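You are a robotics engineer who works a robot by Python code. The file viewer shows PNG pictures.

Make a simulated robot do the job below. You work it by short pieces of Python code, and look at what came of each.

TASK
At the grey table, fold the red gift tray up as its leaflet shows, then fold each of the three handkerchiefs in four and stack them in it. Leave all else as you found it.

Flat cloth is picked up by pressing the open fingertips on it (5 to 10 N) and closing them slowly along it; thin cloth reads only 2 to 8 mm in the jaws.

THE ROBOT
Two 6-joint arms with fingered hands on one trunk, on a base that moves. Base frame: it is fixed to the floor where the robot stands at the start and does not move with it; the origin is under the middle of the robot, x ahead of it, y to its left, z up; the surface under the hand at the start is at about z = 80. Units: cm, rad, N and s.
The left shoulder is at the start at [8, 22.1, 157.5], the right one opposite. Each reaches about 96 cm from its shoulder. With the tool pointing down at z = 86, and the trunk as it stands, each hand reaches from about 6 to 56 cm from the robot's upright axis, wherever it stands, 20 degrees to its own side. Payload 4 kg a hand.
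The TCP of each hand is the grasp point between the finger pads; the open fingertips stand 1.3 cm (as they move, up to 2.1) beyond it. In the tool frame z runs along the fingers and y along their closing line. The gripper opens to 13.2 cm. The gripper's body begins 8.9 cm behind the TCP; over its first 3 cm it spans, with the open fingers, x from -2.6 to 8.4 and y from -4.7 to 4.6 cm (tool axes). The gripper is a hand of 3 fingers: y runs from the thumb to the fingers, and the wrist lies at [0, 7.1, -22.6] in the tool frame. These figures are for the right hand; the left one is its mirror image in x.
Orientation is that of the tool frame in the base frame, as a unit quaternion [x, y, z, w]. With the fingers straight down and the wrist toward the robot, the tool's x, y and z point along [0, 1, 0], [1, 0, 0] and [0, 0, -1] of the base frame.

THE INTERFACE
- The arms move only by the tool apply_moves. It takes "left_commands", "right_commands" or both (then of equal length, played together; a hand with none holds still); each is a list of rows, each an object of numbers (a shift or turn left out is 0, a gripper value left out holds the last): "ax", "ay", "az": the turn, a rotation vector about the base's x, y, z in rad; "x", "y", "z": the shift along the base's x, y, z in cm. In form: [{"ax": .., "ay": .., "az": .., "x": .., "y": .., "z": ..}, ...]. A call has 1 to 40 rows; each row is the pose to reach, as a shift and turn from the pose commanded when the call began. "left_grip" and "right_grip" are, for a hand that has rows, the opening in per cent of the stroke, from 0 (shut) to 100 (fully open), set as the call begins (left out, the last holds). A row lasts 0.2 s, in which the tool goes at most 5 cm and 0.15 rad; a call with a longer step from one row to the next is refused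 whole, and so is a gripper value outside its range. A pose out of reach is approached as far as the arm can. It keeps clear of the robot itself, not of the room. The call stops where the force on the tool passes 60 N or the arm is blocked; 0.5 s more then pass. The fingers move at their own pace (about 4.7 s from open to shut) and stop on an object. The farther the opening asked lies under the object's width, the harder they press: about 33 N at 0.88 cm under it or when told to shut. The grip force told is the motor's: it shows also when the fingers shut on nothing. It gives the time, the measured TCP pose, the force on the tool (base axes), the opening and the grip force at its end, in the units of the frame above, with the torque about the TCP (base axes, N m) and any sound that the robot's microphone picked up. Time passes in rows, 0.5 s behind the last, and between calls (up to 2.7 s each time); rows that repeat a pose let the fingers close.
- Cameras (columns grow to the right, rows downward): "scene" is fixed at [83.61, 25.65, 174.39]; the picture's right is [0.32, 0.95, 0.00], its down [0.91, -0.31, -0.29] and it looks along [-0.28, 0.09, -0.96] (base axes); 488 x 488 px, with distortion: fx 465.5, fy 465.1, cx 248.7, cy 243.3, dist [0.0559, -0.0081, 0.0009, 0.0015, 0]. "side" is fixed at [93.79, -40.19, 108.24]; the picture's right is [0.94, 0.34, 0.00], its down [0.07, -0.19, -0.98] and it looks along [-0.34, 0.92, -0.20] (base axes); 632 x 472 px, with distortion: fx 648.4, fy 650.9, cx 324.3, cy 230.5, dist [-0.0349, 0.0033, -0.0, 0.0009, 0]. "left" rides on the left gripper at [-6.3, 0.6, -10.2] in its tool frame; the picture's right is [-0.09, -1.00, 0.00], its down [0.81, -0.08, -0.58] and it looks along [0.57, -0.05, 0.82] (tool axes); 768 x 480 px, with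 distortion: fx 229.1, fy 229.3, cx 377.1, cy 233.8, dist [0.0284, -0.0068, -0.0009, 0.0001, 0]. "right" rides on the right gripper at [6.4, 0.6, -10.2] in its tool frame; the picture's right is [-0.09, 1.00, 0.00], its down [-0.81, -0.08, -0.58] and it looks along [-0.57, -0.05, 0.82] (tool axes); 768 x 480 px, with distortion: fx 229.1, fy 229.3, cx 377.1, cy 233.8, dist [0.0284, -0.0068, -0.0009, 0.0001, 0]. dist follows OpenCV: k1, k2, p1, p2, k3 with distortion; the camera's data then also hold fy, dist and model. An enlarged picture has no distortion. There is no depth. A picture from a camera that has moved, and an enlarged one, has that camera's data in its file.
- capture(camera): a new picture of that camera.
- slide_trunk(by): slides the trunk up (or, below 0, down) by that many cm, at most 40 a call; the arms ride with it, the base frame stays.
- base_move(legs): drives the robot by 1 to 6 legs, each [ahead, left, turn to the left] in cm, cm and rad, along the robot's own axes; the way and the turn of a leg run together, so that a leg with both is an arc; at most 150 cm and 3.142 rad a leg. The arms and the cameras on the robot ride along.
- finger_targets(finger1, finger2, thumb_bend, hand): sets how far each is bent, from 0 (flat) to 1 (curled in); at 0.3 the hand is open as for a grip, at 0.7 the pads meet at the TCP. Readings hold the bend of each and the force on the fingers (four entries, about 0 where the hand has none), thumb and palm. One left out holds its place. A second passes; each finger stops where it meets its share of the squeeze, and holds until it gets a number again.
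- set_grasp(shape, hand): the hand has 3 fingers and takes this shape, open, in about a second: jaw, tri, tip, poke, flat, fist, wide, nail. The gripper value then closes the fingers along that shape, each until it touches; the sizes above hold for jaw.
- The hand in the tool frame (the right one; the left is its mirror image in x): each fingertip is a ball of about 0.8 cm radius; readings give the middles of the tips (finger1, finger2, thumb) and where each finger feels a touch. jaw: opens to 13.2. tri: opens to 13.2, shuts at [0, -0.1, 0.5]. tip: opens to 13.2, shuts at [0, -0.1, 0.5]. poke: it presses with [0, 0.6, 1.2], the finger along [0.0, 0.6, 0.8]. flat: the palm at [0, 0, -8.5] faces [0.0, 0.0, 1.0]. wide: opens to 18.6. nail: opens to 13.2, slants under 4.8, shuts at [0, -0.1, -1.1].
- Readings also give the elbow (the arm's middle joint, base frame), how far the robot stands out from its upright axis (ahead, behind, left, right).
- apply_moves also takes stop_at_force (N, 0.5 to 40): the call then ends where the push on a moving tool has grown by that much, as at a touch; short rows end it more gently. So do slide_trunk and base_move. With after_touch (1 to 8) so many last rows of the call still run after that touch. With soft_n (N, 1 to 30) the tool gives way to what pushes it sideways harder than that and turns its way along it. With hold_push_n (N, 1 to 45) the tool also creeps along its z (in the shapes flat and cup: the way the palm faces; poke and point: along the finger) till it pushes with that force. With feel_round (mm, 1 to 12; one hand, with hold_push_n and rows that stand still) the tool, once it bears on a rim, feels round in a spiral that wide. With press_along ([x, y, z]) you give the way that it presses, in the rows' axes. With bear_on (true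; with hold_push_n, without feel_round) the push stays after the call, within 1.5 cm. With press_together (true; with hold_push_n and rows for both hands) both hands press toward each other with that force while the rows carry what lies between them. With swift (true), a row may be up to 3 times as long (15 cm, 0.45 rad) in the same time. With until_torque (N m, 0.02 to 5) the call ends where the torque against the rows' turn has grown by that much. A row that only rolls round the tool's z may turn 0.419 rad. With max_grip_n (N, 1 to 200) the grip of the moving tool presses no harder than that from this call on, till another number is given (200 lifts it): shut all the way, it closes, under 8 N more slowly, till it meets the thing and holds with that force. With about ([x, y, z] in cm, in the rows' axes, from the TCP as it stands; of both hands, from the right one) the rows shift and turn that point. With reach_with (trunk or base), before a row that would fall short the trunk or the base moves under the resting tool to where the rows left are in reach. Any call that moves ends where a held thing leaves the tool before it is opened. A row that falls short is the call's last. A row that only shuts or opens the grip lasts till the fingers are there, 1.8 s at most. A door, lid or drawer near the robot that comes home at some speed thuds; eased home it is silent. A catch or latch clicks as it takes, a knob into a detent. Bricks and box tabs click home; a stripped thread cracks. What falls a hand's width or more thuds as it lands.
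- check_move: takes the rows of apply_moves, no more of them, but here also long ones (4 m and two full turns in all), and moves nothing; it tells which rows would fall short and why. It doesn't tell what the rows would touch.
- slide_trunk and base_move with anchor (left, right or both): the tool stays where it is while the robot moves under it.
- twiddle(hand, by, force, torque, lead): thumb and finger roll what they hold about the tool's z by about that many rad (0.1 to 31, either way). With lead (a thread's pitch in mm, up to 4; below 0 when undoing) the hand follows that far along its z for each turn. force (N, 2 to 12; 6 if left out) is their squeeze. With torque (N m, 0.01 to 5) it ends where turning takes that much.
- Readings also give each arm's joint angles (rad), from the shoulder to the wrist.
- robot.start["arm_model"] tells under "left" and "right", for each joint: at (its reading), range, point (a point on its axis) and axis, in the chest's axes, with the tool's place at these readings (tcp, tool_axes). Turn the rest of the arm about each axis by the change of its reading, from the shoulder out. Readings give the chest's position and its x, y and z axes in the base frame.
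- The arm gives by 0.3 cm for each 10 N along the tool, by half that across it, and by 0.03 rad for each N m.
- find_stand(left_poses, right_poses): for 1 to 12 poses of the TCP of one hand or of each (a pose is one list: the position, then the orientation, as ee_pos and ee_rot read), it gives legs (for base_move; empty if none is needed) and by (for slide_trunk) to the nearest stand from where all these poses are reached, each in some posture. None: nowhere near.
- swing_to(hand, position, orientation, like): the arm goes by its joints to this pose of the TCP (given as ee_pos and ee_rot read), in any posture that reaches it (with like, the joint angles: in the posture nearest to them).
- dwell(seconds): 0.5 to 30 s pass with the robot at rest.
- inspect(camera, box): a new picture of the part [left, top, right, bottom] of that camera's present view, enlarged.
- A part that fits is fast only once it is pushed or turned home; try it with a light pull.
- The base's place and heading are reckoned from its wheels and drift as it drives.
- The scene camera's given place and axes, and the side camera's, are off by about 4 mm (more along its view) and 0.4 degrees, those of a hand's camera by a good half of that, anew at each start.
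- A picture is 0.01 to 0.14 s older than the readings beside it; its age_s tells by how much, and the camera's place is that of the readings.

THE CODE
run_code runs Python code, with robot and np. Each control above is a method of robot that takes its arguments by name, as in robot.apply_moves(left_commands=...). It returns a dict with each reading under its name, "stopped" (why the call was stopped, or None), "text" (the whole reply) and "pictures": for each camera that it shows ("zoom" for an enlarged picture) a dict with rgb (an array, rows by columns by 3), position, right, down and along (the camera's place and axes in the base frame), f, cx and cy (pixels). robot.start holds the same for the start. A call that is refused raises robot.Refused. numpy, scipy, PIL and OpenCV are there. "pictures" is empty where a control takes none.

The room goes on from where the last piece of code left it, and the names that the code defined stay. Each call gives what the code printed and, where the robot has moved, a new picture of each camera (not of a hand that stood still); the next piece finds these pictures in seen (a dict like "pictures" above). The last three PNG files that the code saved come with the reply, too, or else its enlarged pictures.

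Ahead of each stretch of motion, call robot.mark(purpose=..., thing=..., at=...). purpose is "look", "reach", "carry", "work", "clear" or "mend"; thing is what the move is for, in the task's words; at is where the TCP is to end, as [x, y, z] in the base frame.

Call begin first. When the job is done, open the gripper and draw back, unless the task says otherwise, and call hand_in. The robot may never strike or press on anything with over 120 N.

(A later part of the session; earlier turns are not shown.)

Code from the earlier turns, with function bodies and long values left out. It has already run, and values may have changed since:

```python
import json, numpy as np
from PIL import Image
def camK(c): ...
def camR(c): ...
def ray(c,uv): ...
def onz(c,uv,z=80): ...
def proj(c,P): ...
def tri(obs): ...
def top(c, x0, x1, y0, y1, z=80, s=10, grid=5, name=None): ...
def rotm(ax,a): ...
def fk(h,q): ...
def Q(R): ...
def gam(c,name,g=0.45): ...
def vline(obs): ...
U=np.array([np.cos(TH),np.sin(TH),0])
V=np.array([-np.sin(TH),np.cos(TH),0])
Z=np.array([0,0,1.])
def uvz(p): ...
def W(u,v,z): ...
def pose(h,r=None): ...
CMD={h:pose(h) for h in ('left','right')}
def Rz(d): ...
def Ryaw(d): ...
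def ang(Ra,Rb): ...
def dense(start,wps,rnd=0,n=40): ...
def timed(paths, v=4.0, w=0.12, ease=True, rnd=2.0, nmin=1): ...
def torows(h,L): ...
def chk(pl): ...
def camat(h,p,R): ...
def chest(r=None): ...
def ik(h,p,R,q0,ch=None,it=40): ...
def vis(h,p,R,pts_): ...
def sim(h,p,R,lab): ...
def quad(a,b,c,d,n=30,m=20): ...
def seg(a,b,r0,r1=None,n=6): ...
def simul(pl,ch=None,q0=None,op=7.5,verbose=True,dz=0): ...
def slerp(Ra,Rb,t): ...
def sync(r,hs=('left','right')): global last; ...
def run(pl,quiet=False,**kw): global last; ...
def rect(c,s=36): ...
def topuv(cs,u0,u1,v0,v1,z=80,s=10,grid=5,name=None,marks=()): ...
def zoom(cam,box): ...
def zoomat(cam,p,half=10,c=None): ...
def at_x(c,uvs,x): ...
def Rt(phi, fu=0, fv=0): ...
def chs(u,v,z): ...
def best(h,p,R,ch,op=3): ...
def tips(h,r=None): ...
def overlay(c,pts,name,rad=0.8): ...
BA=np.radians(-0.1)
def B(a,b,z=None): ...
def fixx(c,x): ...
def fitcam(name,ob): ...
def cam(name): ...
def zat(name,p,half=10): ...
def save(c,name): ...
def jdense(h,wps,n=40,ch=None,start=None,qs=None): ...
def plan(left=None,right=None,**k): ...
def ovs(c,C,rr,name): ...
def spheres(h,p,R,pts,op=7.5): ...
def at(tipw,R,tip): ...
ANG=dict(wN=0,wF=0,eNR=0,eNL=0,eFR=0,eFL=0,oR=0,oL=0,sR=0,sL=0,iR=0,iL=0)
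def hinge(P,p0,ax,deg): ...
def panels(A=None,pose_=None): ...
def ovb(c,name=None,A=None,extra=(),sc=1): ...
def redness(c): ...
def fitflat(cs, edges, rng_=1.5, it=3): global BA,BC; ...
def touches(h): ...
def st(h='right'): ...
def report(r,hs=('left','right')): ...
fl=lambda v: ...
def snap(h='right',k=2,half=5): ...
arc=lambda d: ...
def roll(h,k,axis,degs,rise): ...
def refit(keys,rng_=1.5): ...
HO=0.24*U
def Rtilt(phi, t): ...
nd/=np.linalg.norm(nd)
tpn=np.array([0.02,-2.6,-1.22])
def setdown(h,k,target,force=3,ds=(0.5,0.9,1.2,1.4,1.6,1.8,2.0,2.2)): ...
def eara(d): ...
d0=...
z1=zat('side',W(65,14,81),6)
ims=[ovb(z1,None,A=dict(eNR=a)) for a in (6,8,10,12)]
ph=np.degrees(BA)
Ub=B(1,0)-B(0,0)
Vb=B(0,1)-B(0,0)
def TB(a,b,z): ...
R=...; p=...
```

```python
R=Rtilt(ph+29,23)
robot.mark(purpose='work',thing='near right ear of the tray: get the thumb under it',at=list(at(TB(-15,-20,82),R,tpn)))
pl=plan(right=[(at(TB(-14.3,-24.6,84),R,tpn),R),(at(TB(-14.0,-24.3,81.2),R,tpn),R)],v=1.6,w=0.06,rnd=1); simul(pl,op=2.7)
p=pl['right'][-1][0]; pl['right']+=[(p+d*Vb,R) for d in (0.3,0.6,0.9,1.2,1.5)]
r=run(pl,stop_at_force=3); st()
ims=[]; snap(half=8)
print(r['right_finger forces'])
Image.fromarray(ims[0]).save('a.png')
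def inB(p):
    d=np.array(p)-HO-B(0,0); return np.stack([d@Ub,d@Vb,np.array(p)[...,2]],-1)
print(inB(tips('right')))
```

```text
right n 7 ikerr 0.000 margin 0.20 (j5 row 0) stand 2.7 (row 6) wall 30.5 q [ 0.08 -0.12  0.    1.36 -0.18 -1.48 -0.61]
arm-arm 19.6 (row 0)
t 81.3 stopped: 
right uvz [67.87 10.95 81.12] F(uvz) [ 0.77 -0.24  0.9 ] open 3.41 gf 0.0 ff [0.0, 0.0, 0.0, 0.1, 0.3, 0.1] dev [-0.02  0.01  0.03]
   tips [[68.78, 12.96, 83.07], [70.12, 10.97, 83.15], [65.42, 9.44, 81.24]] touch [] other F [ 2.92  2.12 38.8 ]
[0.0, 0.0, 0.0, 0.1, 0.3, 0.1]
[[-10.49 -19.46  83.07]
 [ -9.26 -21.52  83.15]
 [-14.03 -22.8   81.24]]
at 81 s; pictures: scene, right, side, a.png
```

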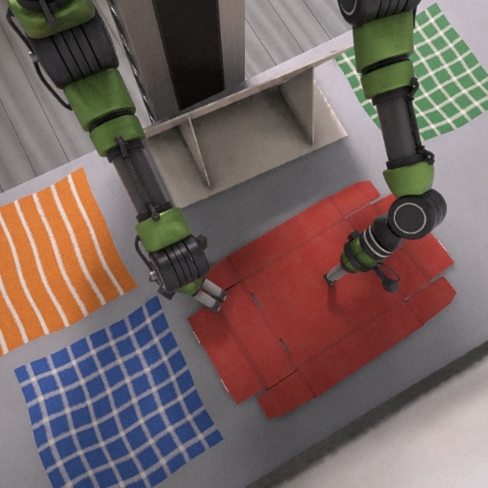

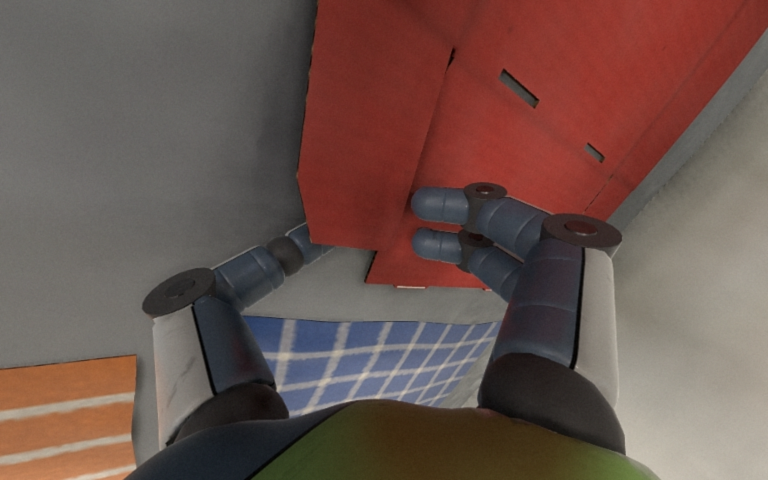

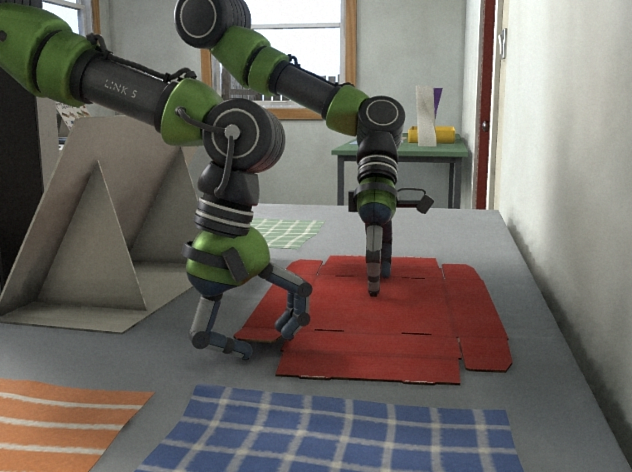

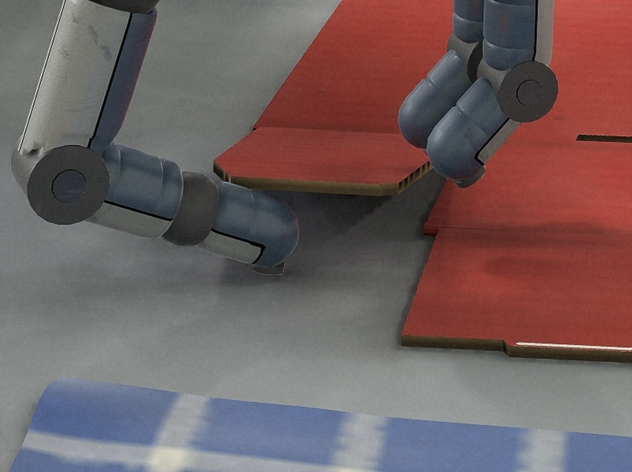

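```python
CMD['left']=pose('left'); pL,RL=CMD['left']
R=Rt(122,12); tgt=at(TB(12.6,8,82.3),R,[0,0,0.5])
pl=plan(left=[(pL+2.2*Z,RL),(tgt+1.2*Z-2*U,slerp(RL,R,0.85)),(tgt,R)],v=1.3,w=0.06,rnd=1.2); simul(pl,op=3); 
print(ik('left',tgt-1.2*Z,R,[0,0.6,0,0.4,0.8,-0.7,2.2])[:2])
c=chk({'left':pl['left']+[(tgt-1.5*Z,R)]}); print(c['text'])
```

```text
left n 14 ikerr 0.000 margin 0.60 (j3 row 13) stand 7.3 (row 1) wall 7.5 q [-0.16  0.41  0.    0.64  0.98 -0.58  1.51]
arm-arm 21.8 (row 0)
(array([-0.16,  0.47,  0.  ,  0.5 ,  1.1 , -0.54,  1.37]), np.float64(4.492201026625637e-05))
every row is in reach
left fingertips at the last pose, as now bent (base frame): [[78.6, 61.2, 79.0], [77.0, 59.5, 78.6], [83.9, 53.3, 79.9]]
at 81 s; pictures: scene, side
```

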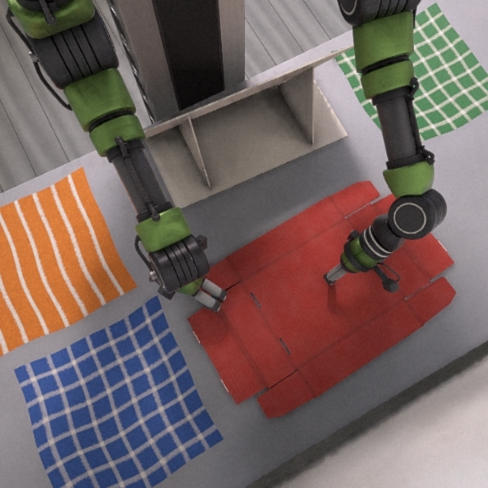

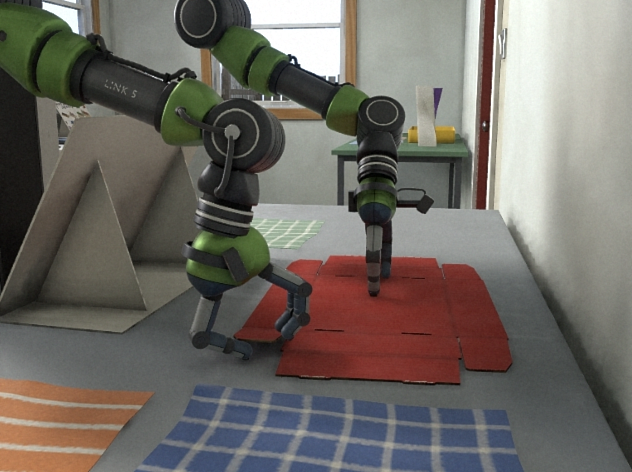

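```python
robot.mark(purpose='work',thing='red gift tray: hold its far wall down',at=list(tgt-0.8*Z))
CMD['left']=(pL-1.1*Z,RL)
pl=plan(left=[(pL+2.6*Z,RL),(tgt+1.4*Z-2*U,slerp(RL,R,0.85)),(tgt+0.2*Z,R)],v=1.3,w=0.06,rnd=1.0)
r=run(pl,left_grip=0); st('left'); refit(['F','L','R']); Ub=B(1,0)-B(0,0); Vb=B(0,1)-B(0,0); print(inB(tips('left')))
p,R=CMD['left']
r=run({'left':[(p-0.4*Z,R)]*7},hold_push_n=26,press_along=[0,0,-1],bear_on=True); st('left'); print(inB(tips('left')),r['chest position'])
```

```text
t 82.5 stopped: stopped in row 5 (left hand): the held thing left the tool; the commanded pose is now the measured one
left uvz [77.22 39.93 83.58] F(uvz) [ 1.   -0.69  0.  ] open 1.69 gf 0.0 ff [0.0, 0.0, 0.1, 0.0, 0.1, 0.0] dev [0. 0. 0.]
   tips [[78.46, 41.5, 83.06], [76.01, 41.52, 83.02], [77.26, 38.38, 83.19]] touch [] other F [0.76 0.27 1.  ]
blank [77.98 32.93] deg 2.93 n 62 mad 0.01
[[ 0.69  8.55 83.06]
 [-1.76  8.7  83.02]
 [-0.68  5.49 83.19]]
t 84.8 stopped: 
left uvz [77.26 40.16 81.16] F(uvz) [-3.98  6.19 22.2 ] open 0.13 gf 33.1 ff [0.0, 0.1, 0.0, 0.0, 0.1, 0.0] dev [0. 0. 0.]
   tips [[78.47, 40.18, 81.19], [76.02, 40.14, 81.1], [77.29, 40.36, 81.36]] touch [] other F [ 0.34 -0.37  1.  ]
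[[ 0.63  7.23 81.19]
 [-1.82  7.31 81.1 ]
 [-0.55  7.48 81.36]] [22.11, 37.93, 157.52]
at 85 s; pictures: scene, left, side, 231_zoom.png, 233_zoom.png
```

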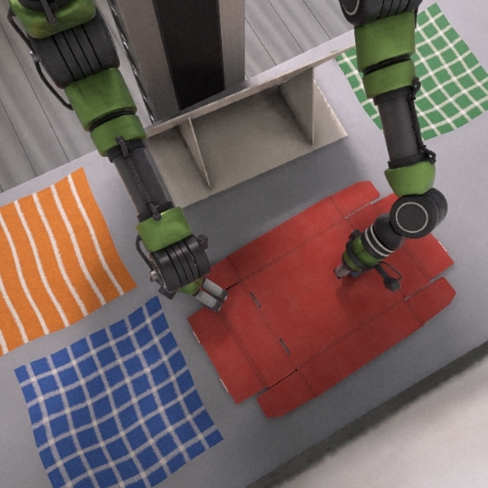

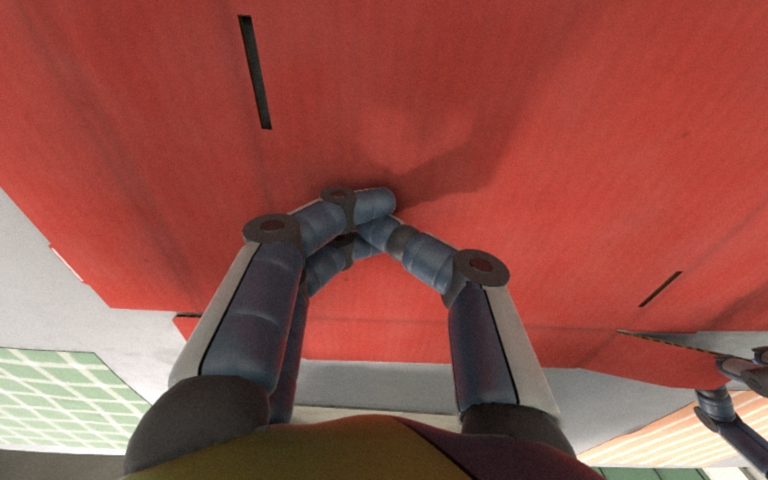

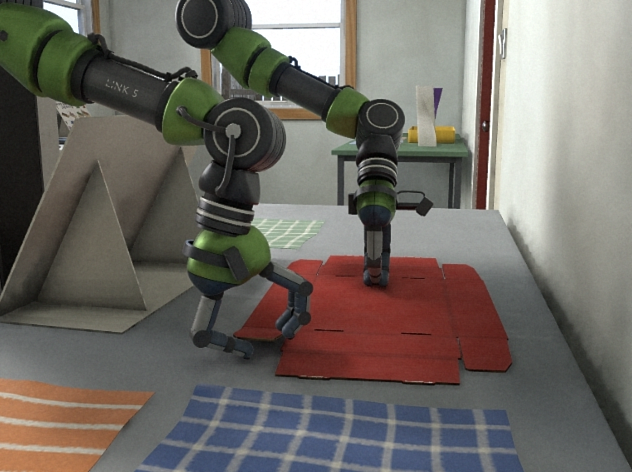

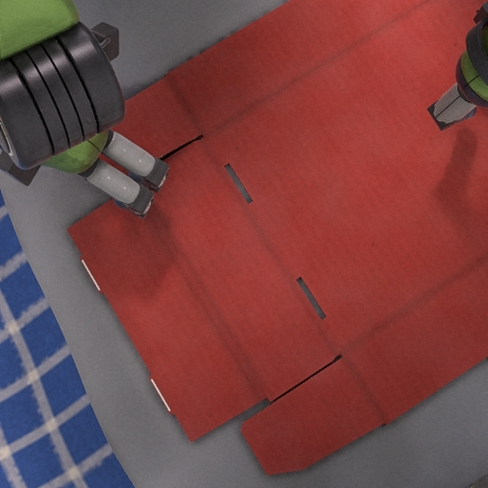

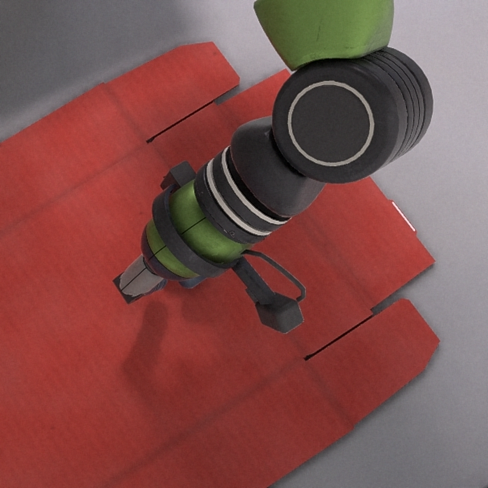

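```python
_run=run
class Stop(Exception): pass
def run(pl,ok=False,**kw):
    r=_run(pl,**kw)
    if r['stopped'] and not ok and not ('as much as was asked' in r['stopped']): raise Stop(r['stopped'])
    return r
robot.mark(purpose='work',thing='near long wall of the tray: slide the thumb under it and fold it up',at=list(TB(-9,-7,85.3)))
r=run({'left':[CMD['left']]*4},hold_push_n=36,press_along=[0,0,-1],bear_on=True)
ph=np.degrees(BA); R1=Rtilt(ph+29,23); R2=Rtilt(ph+12,23)
pl=plan(right=[(at(TB(-15.0,-21,81.25),R1,tpn),R1),(at(TB(-15.4,-17,81.25),R1,tpn),R1),(at(TB(-15.45,-12.5,81.3),R1,tpn),R1),(at(TB(-15.3,-9,81.6),R2,tpn),R2)],v=1.0,w=0.06,rnd=0.7); simul(pl,op=2.7)
r=run(pl); st(); print(inB(tips('right')))
zn=zat('side',tips('right')[2]+1.5*U,9); save(zn,'a.png')
```

```text
t 85.8 stopped: 
left uvz [77.35 40.07 81.14] F(uvz) [-5.81  8.45 36.5 ] open 0.0 gf 32.6 ff [0.1, 0.0, 0.0, 0.0, 0.1, 0.1] dev [0. 0. 0.]
right n 18 ikerr 0.000 margin 0.46 (j5 row 16) stand 1.5 (row 10) wall 31.6 q [-0.42 -0.12  0.    1.36  0.04 -1.54  0.14]
arm-arm 11.8 (row 17)
t 90.1 stopped: 
right uvz [65.33 23.13 81.43] F(uvz) [-11.21 -20.15   1.1 ] open 3.73 gf 12.7 ff [0.1, 4.9, 0.0, 0.1, 26.4, 0.1] dev [-0.85 -0.74 -0.06]
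   tips [[66.2, 24.63, 83.42], [67.3, 22.48, 83.36], [61.99, 22.17, 81.34]] touch [None, array([66.69, 22.18, 83.25]), array([62.16, 22.7 , 81.44])] other F [ 7.59 12.97 35.2 ]
[[-12.43  -7.67  83.42]
 [-11.44  -9.88  83.36]
 [-16.76  -9.91  81.34]]
at 90 s; pictures: scene, right, left, side, a.png
```

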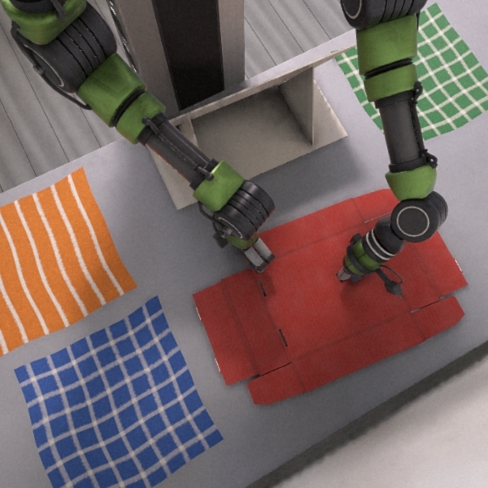

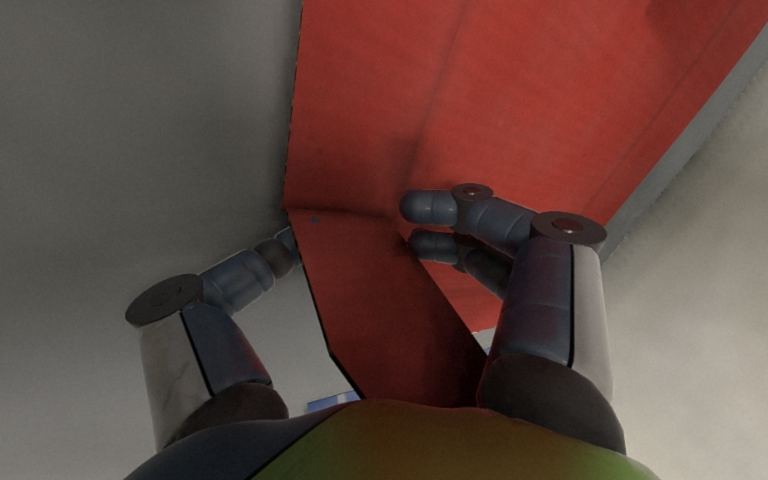

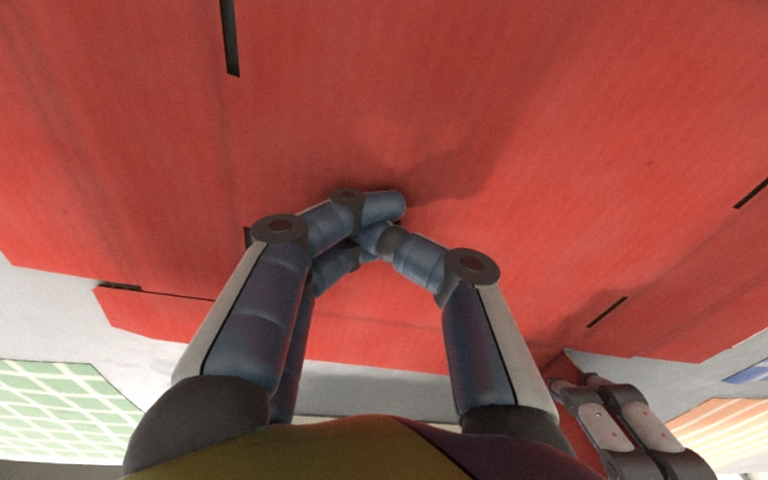

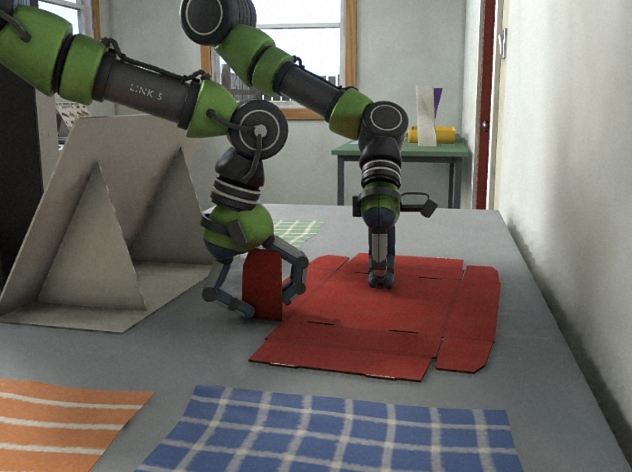

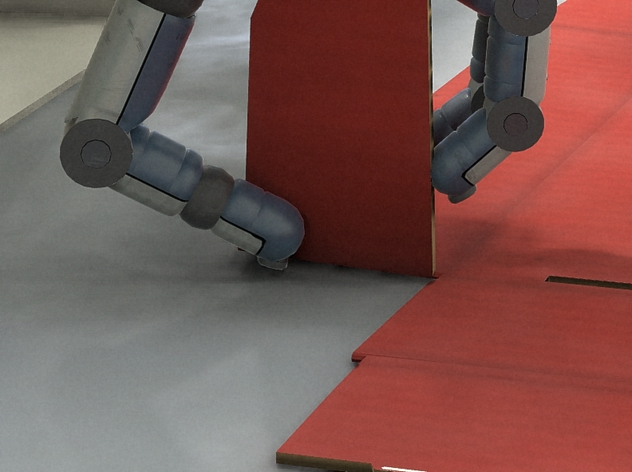

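```python
CMD['right']=pose('right')
BC=np.array([76.3,37.5]); BA=np.radians(-5.5)
refit(['F','L','R'],3.0); refit(['F','L','R'],1.0)
Ub=B(1,0)-B(0,0); Vb=B(0,1)-B(0,0); print(inB(tips('right')),inB(tips('left')))
ANG['eNR']=75; ANG['wN']=3
ovb(zat('scene',B(0,0),32),'a.png',sc=2)
ovb(zat('side',B(-13,-13,84),14),'b.png',sc=1.5,extra=tips('right'))
ovb(cam('right'),'c.png',sc=1.5)
```

```text
blank [78.54 34.34] deg -6.65 n 63 mad 0.03
blank [78.54 34.33] deg -6.68 n 63 mad 0.03
[[-11.37 -11.1   83.42]
 [-10.02 -13.11  83.36]
 [-15.26 -14.03  81.34]] [[ 0.02  5.08 81.15]
 [-2.49  4.82 81.14]
 [-1.42  6.4  81.39]]
at 90 s; pictures: a.png, b.png, c.png
```

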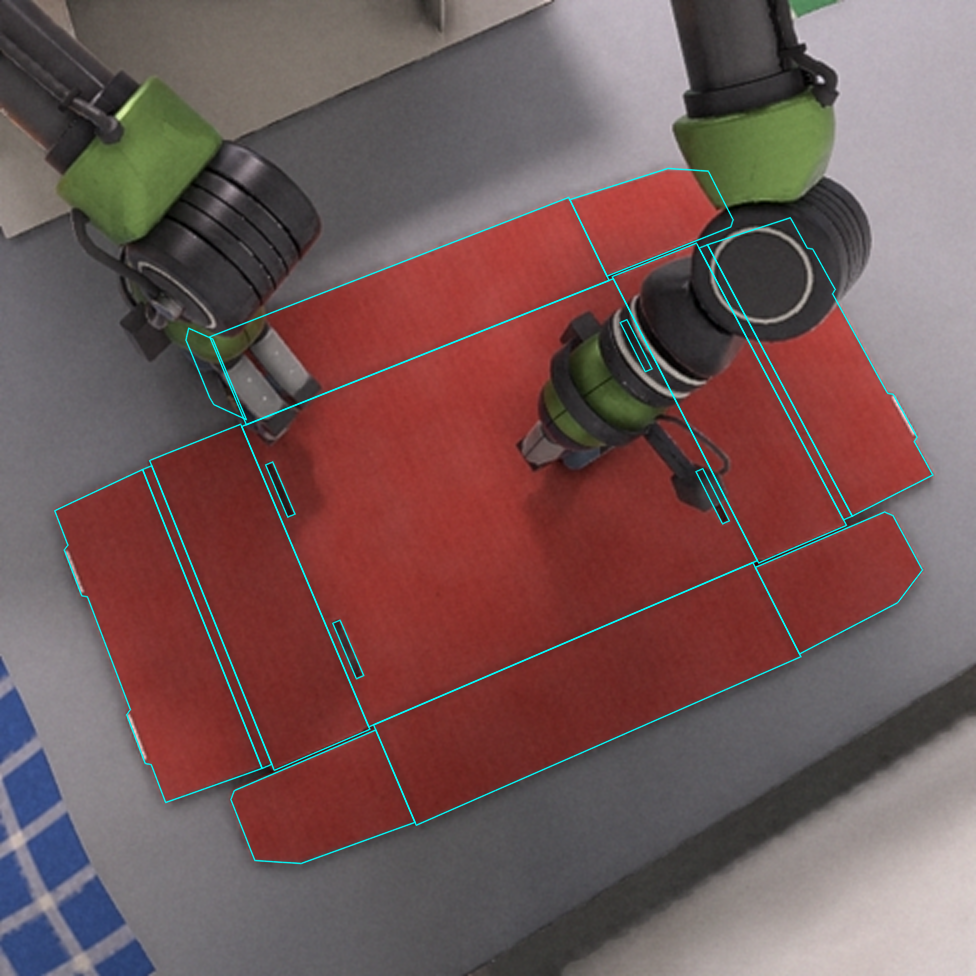

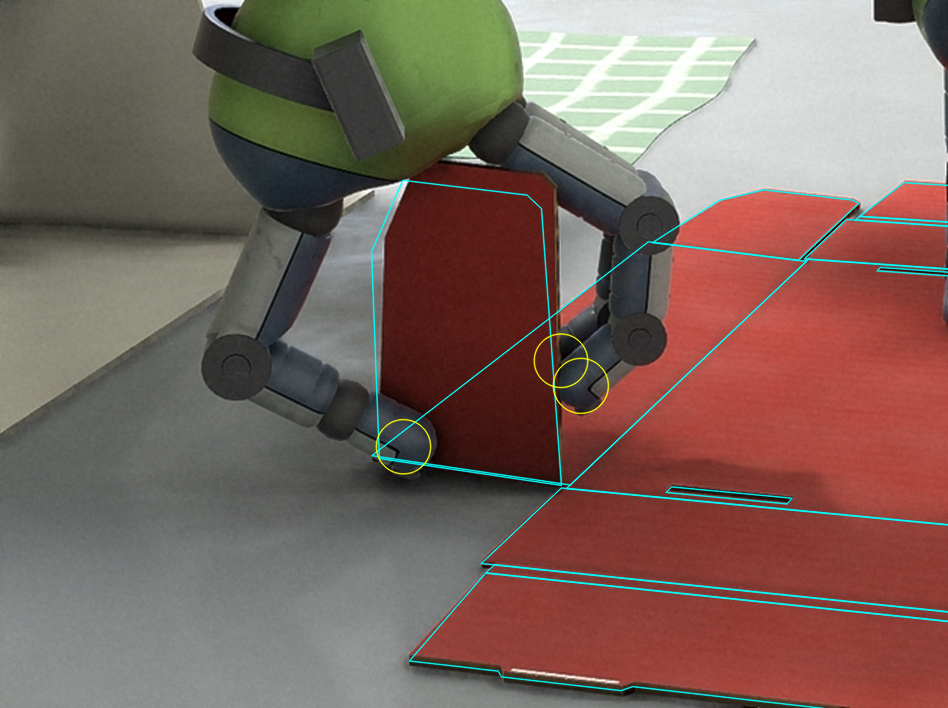

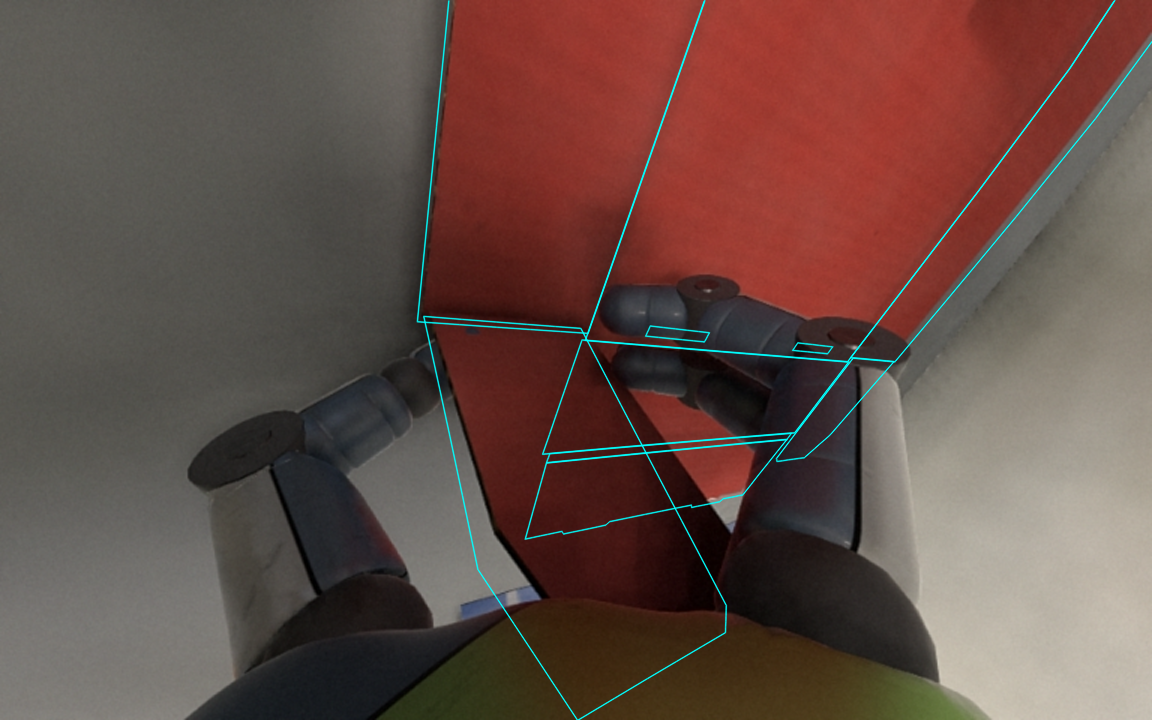

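```python
ph=np.degrees(BA); pR,RR=pose('right')
CMD['right']=(pR+0.85*U+0.74*V,RR)
Rg=Rt(ph+90)
robot.mark(purpose='mend',thing='near right ear of the tray: ease off and straddle it',at=list(TB(-13.2,-13.6,86.5)))
pl=plan(right=[(pR-0.3*Ub-1.2*Vb+0.9*Z,RR),(TB(-13.0,-14.0,85.5),Rtilt(ph+30,10)),(TB(-13.2,-14.0,87.0),Rg)],v=1.2,w=0.1,rnd=0.6); simul(pl,op=4.5)
print(inB(np.array([p for p,_ in pl['right']])))
r=run(pl,right_grip=50,ok=True); st()
refit(['F','L','R'],2.0); Ub=B(1,0)-B(0,0); Vb=B(0,1)-B(0,0); print(inB(tips('right')))
ANG['eNR']=72; ANG['wN']=0
ovb(zat('side',B(-13,-13,84),12),'b.png',sc=1.5,extra=tips('right'))
```

```text
right n 17 ikerr 0.000 margin 0.08 (j5 row 8) stand 1.7 (row 0) wall 31.1 q [-0.57 -0.07  0.    1.45 -0.54 -1.83 -0.92]
arm-arm 10.8 (row 0)
[[-11.52 -12.3   81.62]
 [-11.96 -13.12  81.99]
 [-12.39 -13.84  82.62]
 [-12.64 -13.94  83.73]
 [-12.88 -13.98  84.89]
 [-13.01 -14.    85.56]
 [-13.03 -14.    85.71]
 [-13.05 -14.    85.84]
 [-13.06 -14.    85.98]
 [-13.08 -14.    86.12]
 [-13.1  -14.    86.26]
 [-13.12 -14.    86.4 ]
 [-13.14 -14.    86.54]
 [-13.16 -14.    86.68]
 [-13.18 -14.    86.82]
 [-13.19 -14.    86.94]
 [-13.2  -14.    87.  ]]
t 94.1 stopped: 
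right uvz [64.1  22.03 87.13] F(uvz) [ 0.06 -0.21  0.5 ] open 6.58 gf 0.0 ff [0.0, 0.0, 0.0, 0.0, 0.2, 0.0] dev [0.06 0.07 0.13]
   tips [[63.47, 26.22, 87.02], [65.87, 25.91, 87.16], [63.43, 17.86, 87.07]] touch [] other F [ 5.85  4.34 36.6 ]
blank [78.66 34.18] deg -5.92 n 60 mad 0.03
[[-14.53  -9.5   87.02]
 [-12.1   -9.57  87.16]
 [-13.7  -17.82  87.07]]
at 94 s; pictures: scene, right, side, b.png
```

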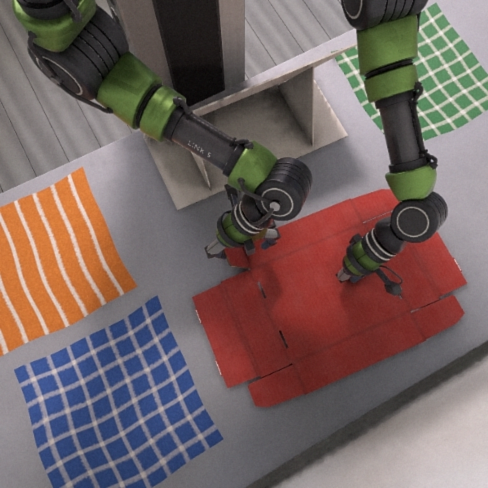

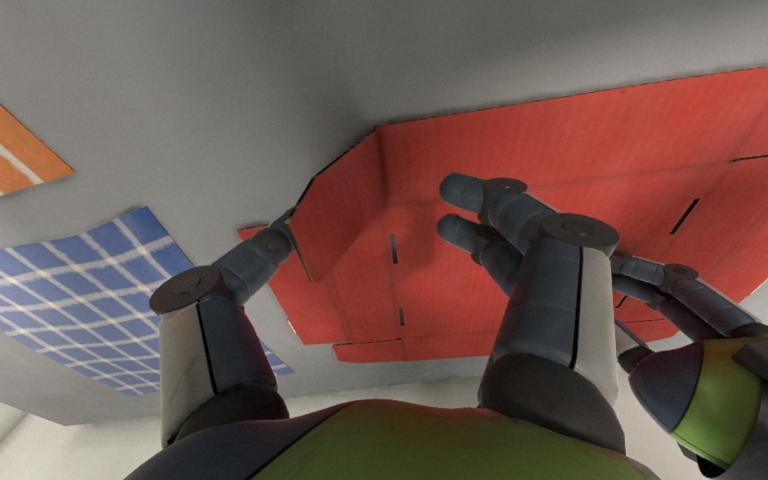

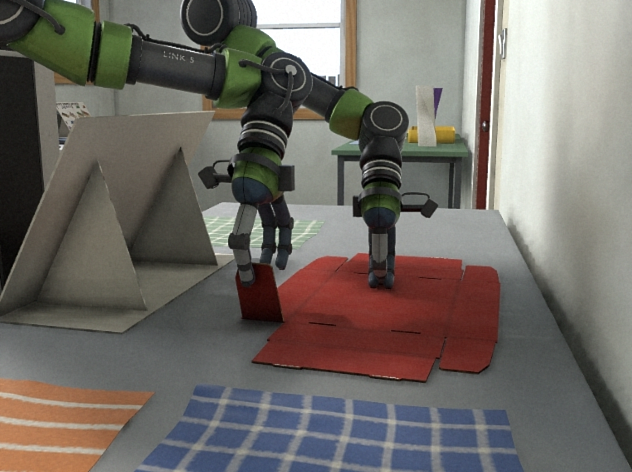

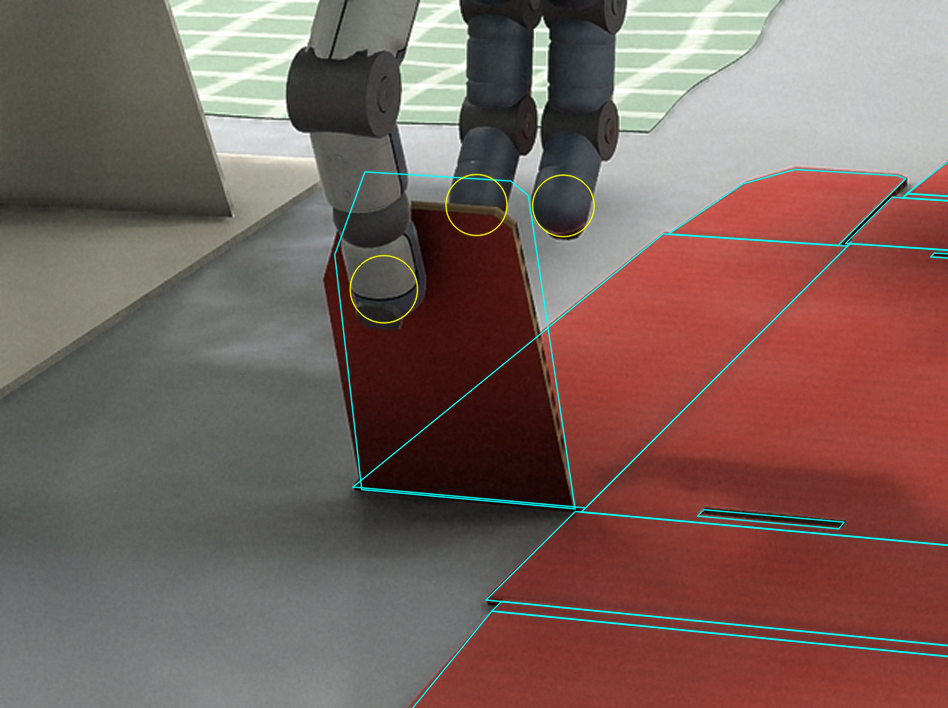

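```python
ph=np.degrees(BA); Rg=Rt(ph+90); CMD['right']=pose('right')
robot.mark(purpose='reach',thing='near right ear of the tray, as a handle for the near wall',at=list(TB(-13.2,-13.4,86.2)))
pl={'right':[(TB(-13.2,-13.4,z),Rg) for z in (86.8,86.5,86.2,86.2,86.2,86.2,86.2,86.2,86.2,86.2)]}
r=run(pl,right_grip=0,max_grip_n=22); st(); print(inB(tips('right')))
ANG['eNR']=88
ovb(zat('side',B(-13,-13,84),12),'b.png',sc=1.5,extra=tips('right'))
def wallpt(a0,z0,th,sa=-1,b=0):
    # a point that rides on a long wall, given where it is with the wall flat
    d=np.array([sa*(a0)-10.17,z0-80.15]); t=np.radians(th)
    return TB(sa*(10.17+d[0]*np.cos(t)-d[1]*np.sin(t)),b,80.15+d[0]*np.sin(t)+d[1]*np.cos(t))
tpc=np.array([0,0,-1.1]); c=inB(pose('right')[0]+pose('right')[1]@tpc); print(c)
L=[]
for th in np.arange(6,79,6):
    R=rotm(Vb,np.radians(th*0.22))@Rg; L.append((at(wallpt(c[0],c[2],th,-1,c[1]),R,tpc),R))
pl={'right':L}; simul(pl,op=2); print(inB(np.array([p for p,_ in L]))[[0,-1]])
```

```text
t 96.8 stopped: 
right uvz [64.33 22.24 86.25] F(uvz) [ 0.07 -0.72  0.6 ] open 1.51 gf 12.8 ff [0.0, 0.1, 0.0, 0.0, 0.3, 0.0] dev [-0.06  0.03  0.05]
   tips [[63.22, 22.98, 87.38], [65.57, 22.6, 87.36], [64.06, 19.6, 87.37]] touch [None, None, array([64.09, 20.4 , 87.65])] other F [ 6.03  4.21 36.6 ]
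[[-14.44 -12.76  87.38]
 [-12.06 -12.89  87.36]
 [-13.25 -16.03  87.37]]
[-13.26 -13.38  87.35]
right n 13 ikerr 0.000 margin 0.18 (j5 row 3) stand 3.5 (row 0) wall 17.4 q [-0.36  0.45  0.    0.62 -0.5  -1.64 -1.11]
arm-arm 8.4 (row 12)
[[-12.52 -13.38  86.53]
 [ -4.09 -13.38  83.62]]
at 97 s; pictures: scene, right, side, b.png
```

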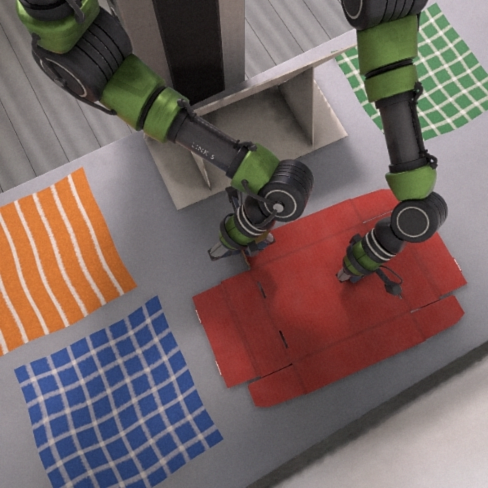

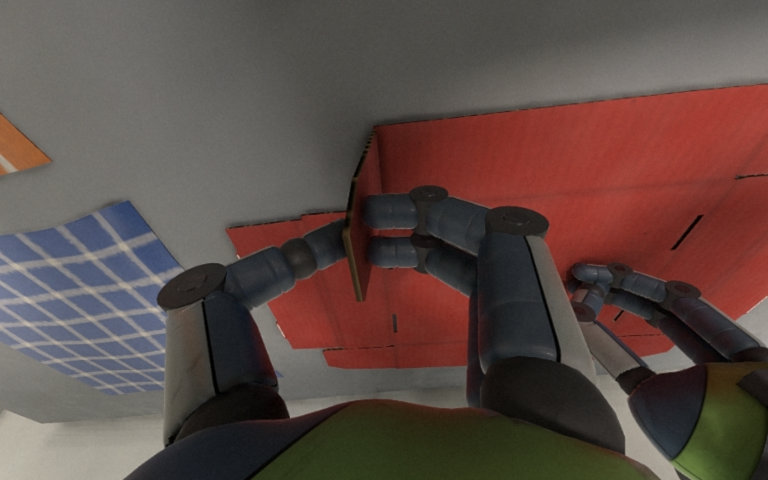

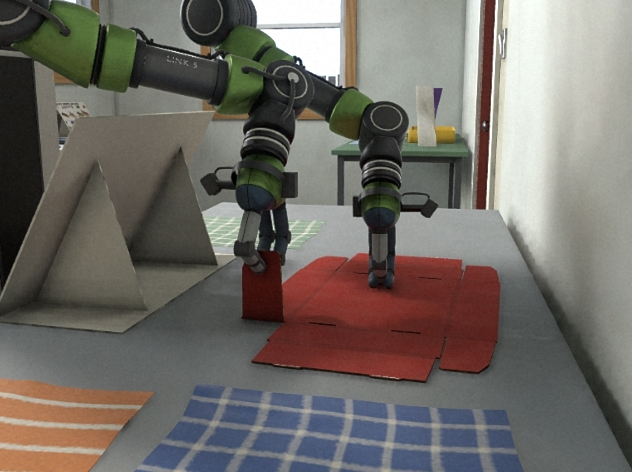

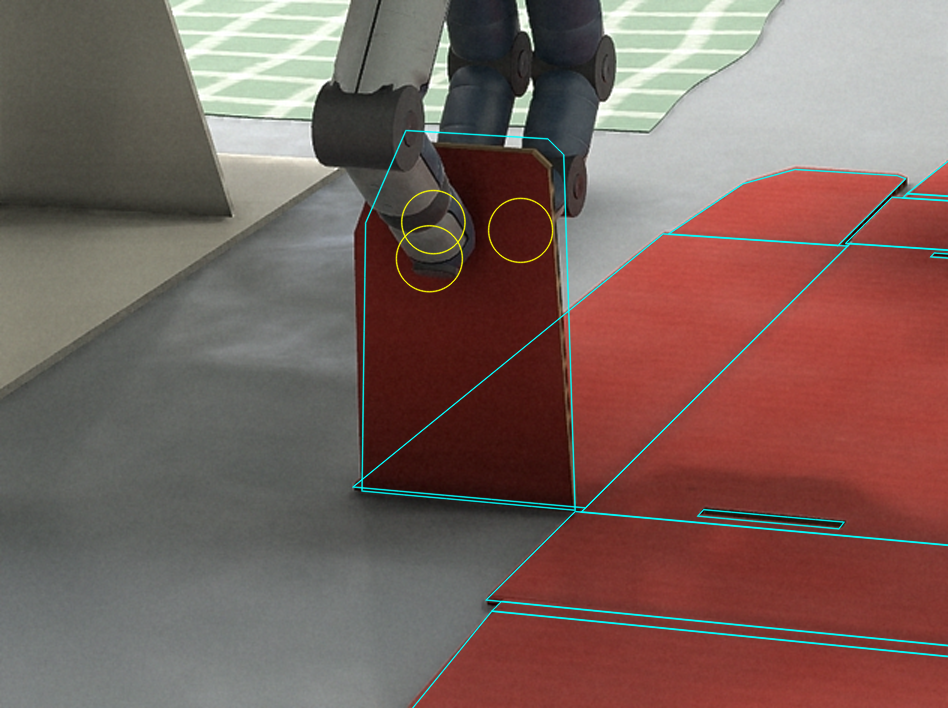

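```python
r=robot.dwell(seconds=0.6); last=r; report(r,['right']); st(); print(r['right_fingertips'],r['right_bend'])
save(zat('right',TB(-13.2,-13.4,87),4),'a.png')
```

```text
t 97.7 stopped: 
right uvz [64.34 22.3  86.39] F(uvz) [-0.02  1.02  5.  ] open 0.63 gf 21.8 ff [6.7, 8.6, 0.1, 0.0, 13.9, 0.0] dev [-0.05  0.09  0.19]
   tips [[63.19, 22.55, 87.74], [65.58, 22.32, 87.69], [64.17, 20.61, 87.83]] touch [array([63.1 , 21.84, 87.11]), array([65.42, 21.62, 87.03]), array([64.13, 21.29, 88.02])] other F [ 6.08  3.89 36.  ]
[[1.17, 0.13, -1.35], [-1.23, 0.15, -1.3], [-0.01, -1.69, -1.45]] [0.78, 0.78, 0.49]
at 98 s; pictures: scene, right, side, a.png
```

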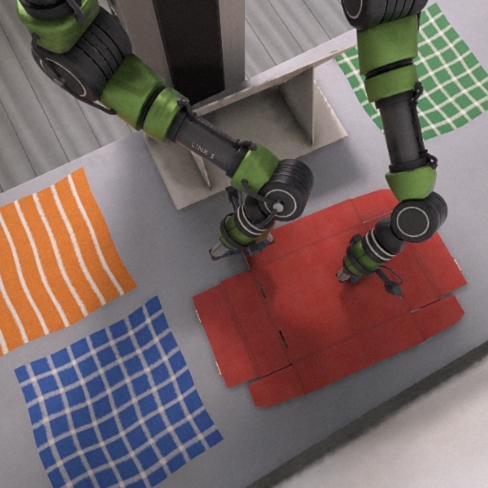

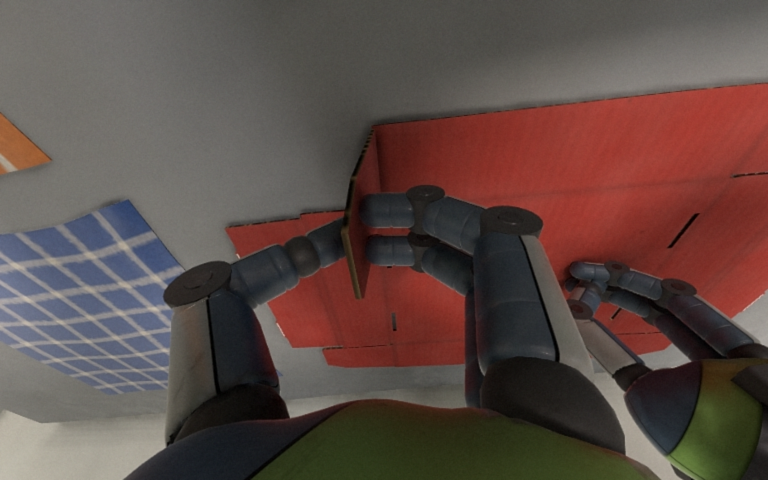

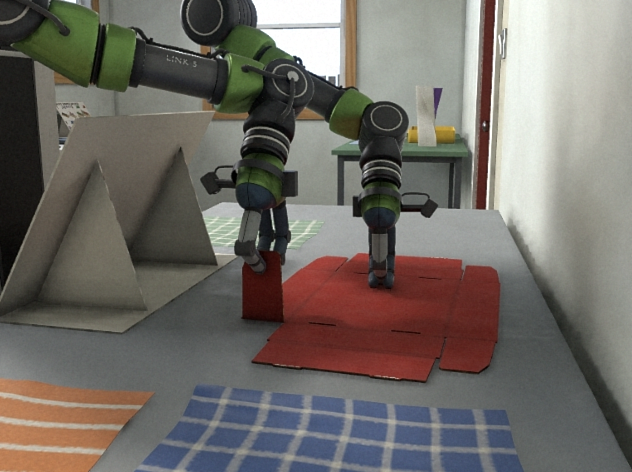

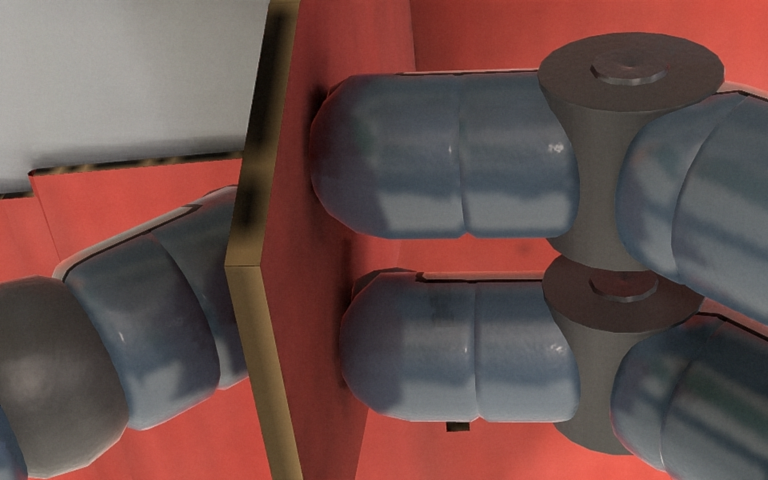

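```python
tpc=np.array([0,-0.7,-1.25]); p,R0=CMD['right']; c=inB(p+R0@tpc); print(c)
L=[]
for th in (3,8,14,20,27,34,41,48,55,62,69,75,80):
    R=rotm(Vb,np.radians(th*0.2))@R0; L.append((at(wallpt(c[0],c[2],th,-1,c[1]),R,tpc),R))
robot.mark(purpose='work',thing='near long wall of the tray: fold it up by its ear',at=list(L[-1][0]))
r=run({'right':L},max_grip_n=30); st(); print(inB(tips('right')))
refit(['F','L','R'],2.0)
ANG['wN']=80; ANG['eNR']=83
ovb(zat('side',B(-8,-13,84),14),'b.png',sc=1.5,extra=tips('right'))
```

```text
[-13.2  -14.1   87.45]
t 101.0 stopped: 
right uvz [73.75 21.41 83.46] F(uvz) [0.72 2.92 8.8 ] open 0.45 gf 29.6 ff [15.5, 11.1, 0.0, 0.1, 23.6, 0.0] dev [0.06 0.16 0.26]
   tips [[73.03, 21.61, 85.09], [75.24, 21.21, 84.3], [74.16, 19.87, 84.96]] touch [array([72.38, 20.98, 84.6 ]), array([74.62, 20.74, 83.84]), array([74.13, 20.52, 85.03])] other F [ 5.64  1.43 36.3 ]
[[ -4.54 -13.11  85.09]
 [ -2.31 -13.28  84.3 ]
 [ -3.24 -14.72  84.96]]
blank [78.75 34.12] deg -4.89 n 62 mad 0.03
at 101 s; pictures: scene, right, side, b.png
```

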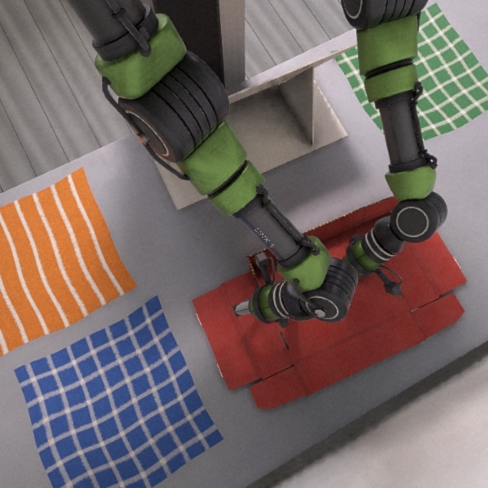

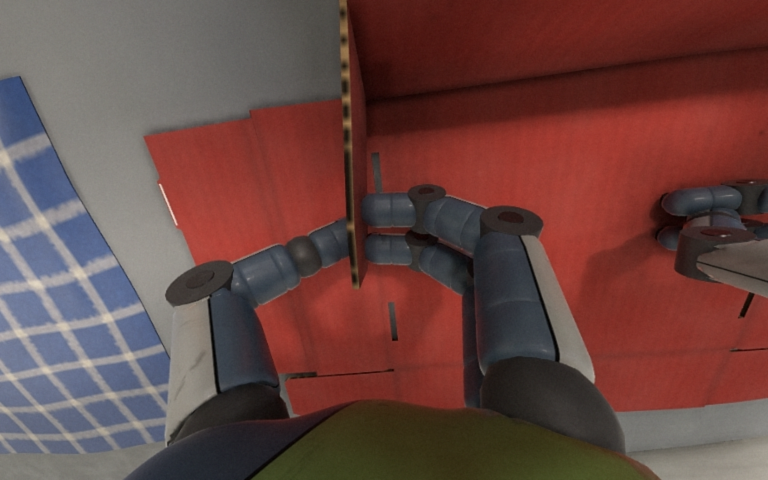

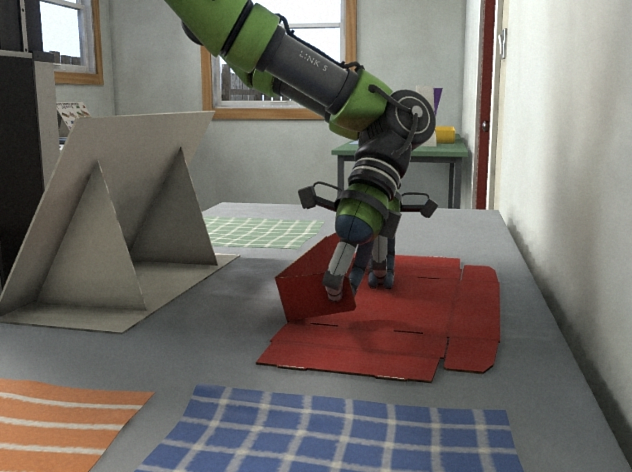

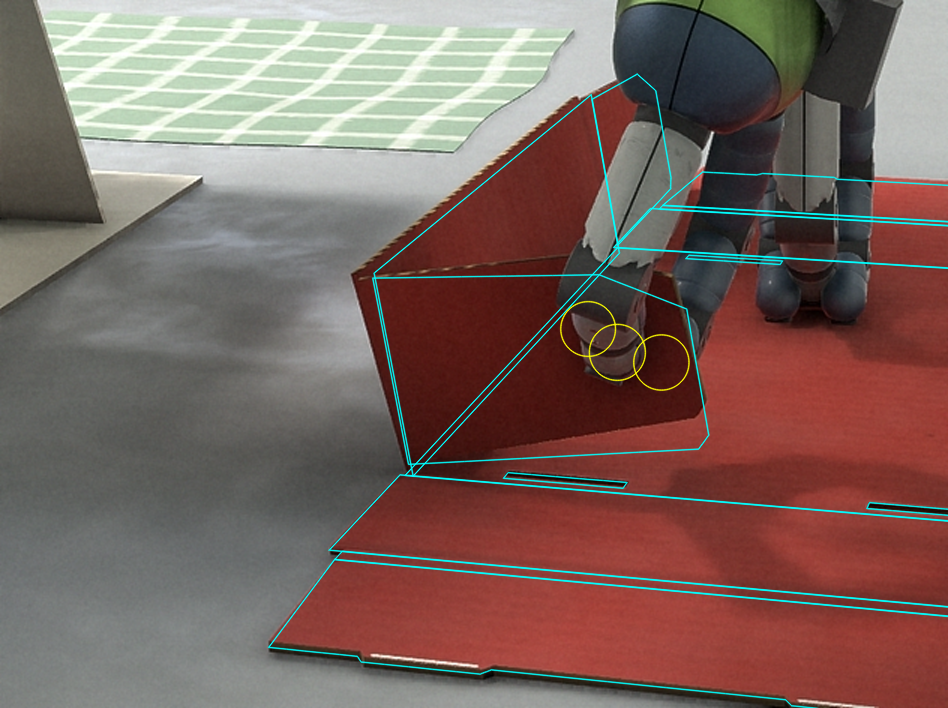

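```python
Ub=B(1,0)-B(0,0); Vb=B(0,1)-B(0,0); ph=np.degrees(BA)
p,R0=CMD['right']; pm,Rm=pose('right'); c1=pm+Rm@tpc; hp=TB(-10.17,0,80.15)
L=[]
for d in (3,8,14,20,25):
    A=rotm(Vb,-np.radians(d)); R=rotm(Vb,-np.radians(d*0.5))@R0
    off=(p-pm)*(1-d/25)
    L.append((hp+A@(c1-hp)-R@tpc+off,R))
robot.mark(purpose='work',thing='red gift tray: tilt the floor to crease the far long wall',at=list(L[-1][0]))
r=run({'right':L}); st(); print(inB(tips('right')))
refit(['F','L','R'],1.0); Ub=B(1,0)-B(0,0); Vb=B(0,1)-B(0,0)
ANG['wN']=50
ovb(zat('side',B(-8,-13,84),14),'b.png',sc=1.5,extra=tips('right'))
pL,RL=pose('left'); CMD['left']=(pL-1.05*Z,RL)
R=Rt(122,15); tgt=at(TB(12.6,4,82.3),R,[0,0,0.5])
pl=plan(left=[(pL+2.0*Z,RL),(tgt+1.2*Z-2*U,slerp(RL,R,0.85)),(tgt,R)],v=1.8,w=0.09,rnd=1.0); simul(pl,op=2)
print(ik('left',tgt-1.8*Z,R,[0,0.6,0,0.4,0.8,-0.7,2.2])[:2])
```

```text
t 102.5 stopped: 
right uvz [71.59 21.64 85.74] F(uvz) [1.71 1.63 1.7 ] open 0.38 gf 30.6 ff [9.7, 16.1, 0.0, 0.1, 23.4, 0.0] dev [0.06 0.05 0.06]
   tips [[70.53, 21.76, 86.92], [72.93, 21.5, 86.96], [71.66, 20.12, 87.32]] touch [array([70.01, 21.22, 86.43]), array([72.18, 20.93, 86.43]), array([71.59, 20.7 , 87.22])] other F [ 4.45  2.15 36.8 ]
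[[ -7.38 -13.04  86.92]
 [ -4.96 -13.09  86.96]
 [ -6.11 -14.58  87.32]]
blank [78.75 34.12] deg -4.90 n 63 mad 0.03
left n 12 ikerr 0.000 margin 0.41 (j3 row 11) stand 7.8 (row 1) wall 6.7 q [-0.25  0.51  0.    0.44  1.18 -0.44  1.33]
arm-arm 7.3 (row 11)
(array([-0.25,  0.67,  0.  ,  0.08,  1.65, -0.38,  0.82]), np.float64(0.03825905848933394))
at 102 s; pictures: scene, right, side, b.png
```

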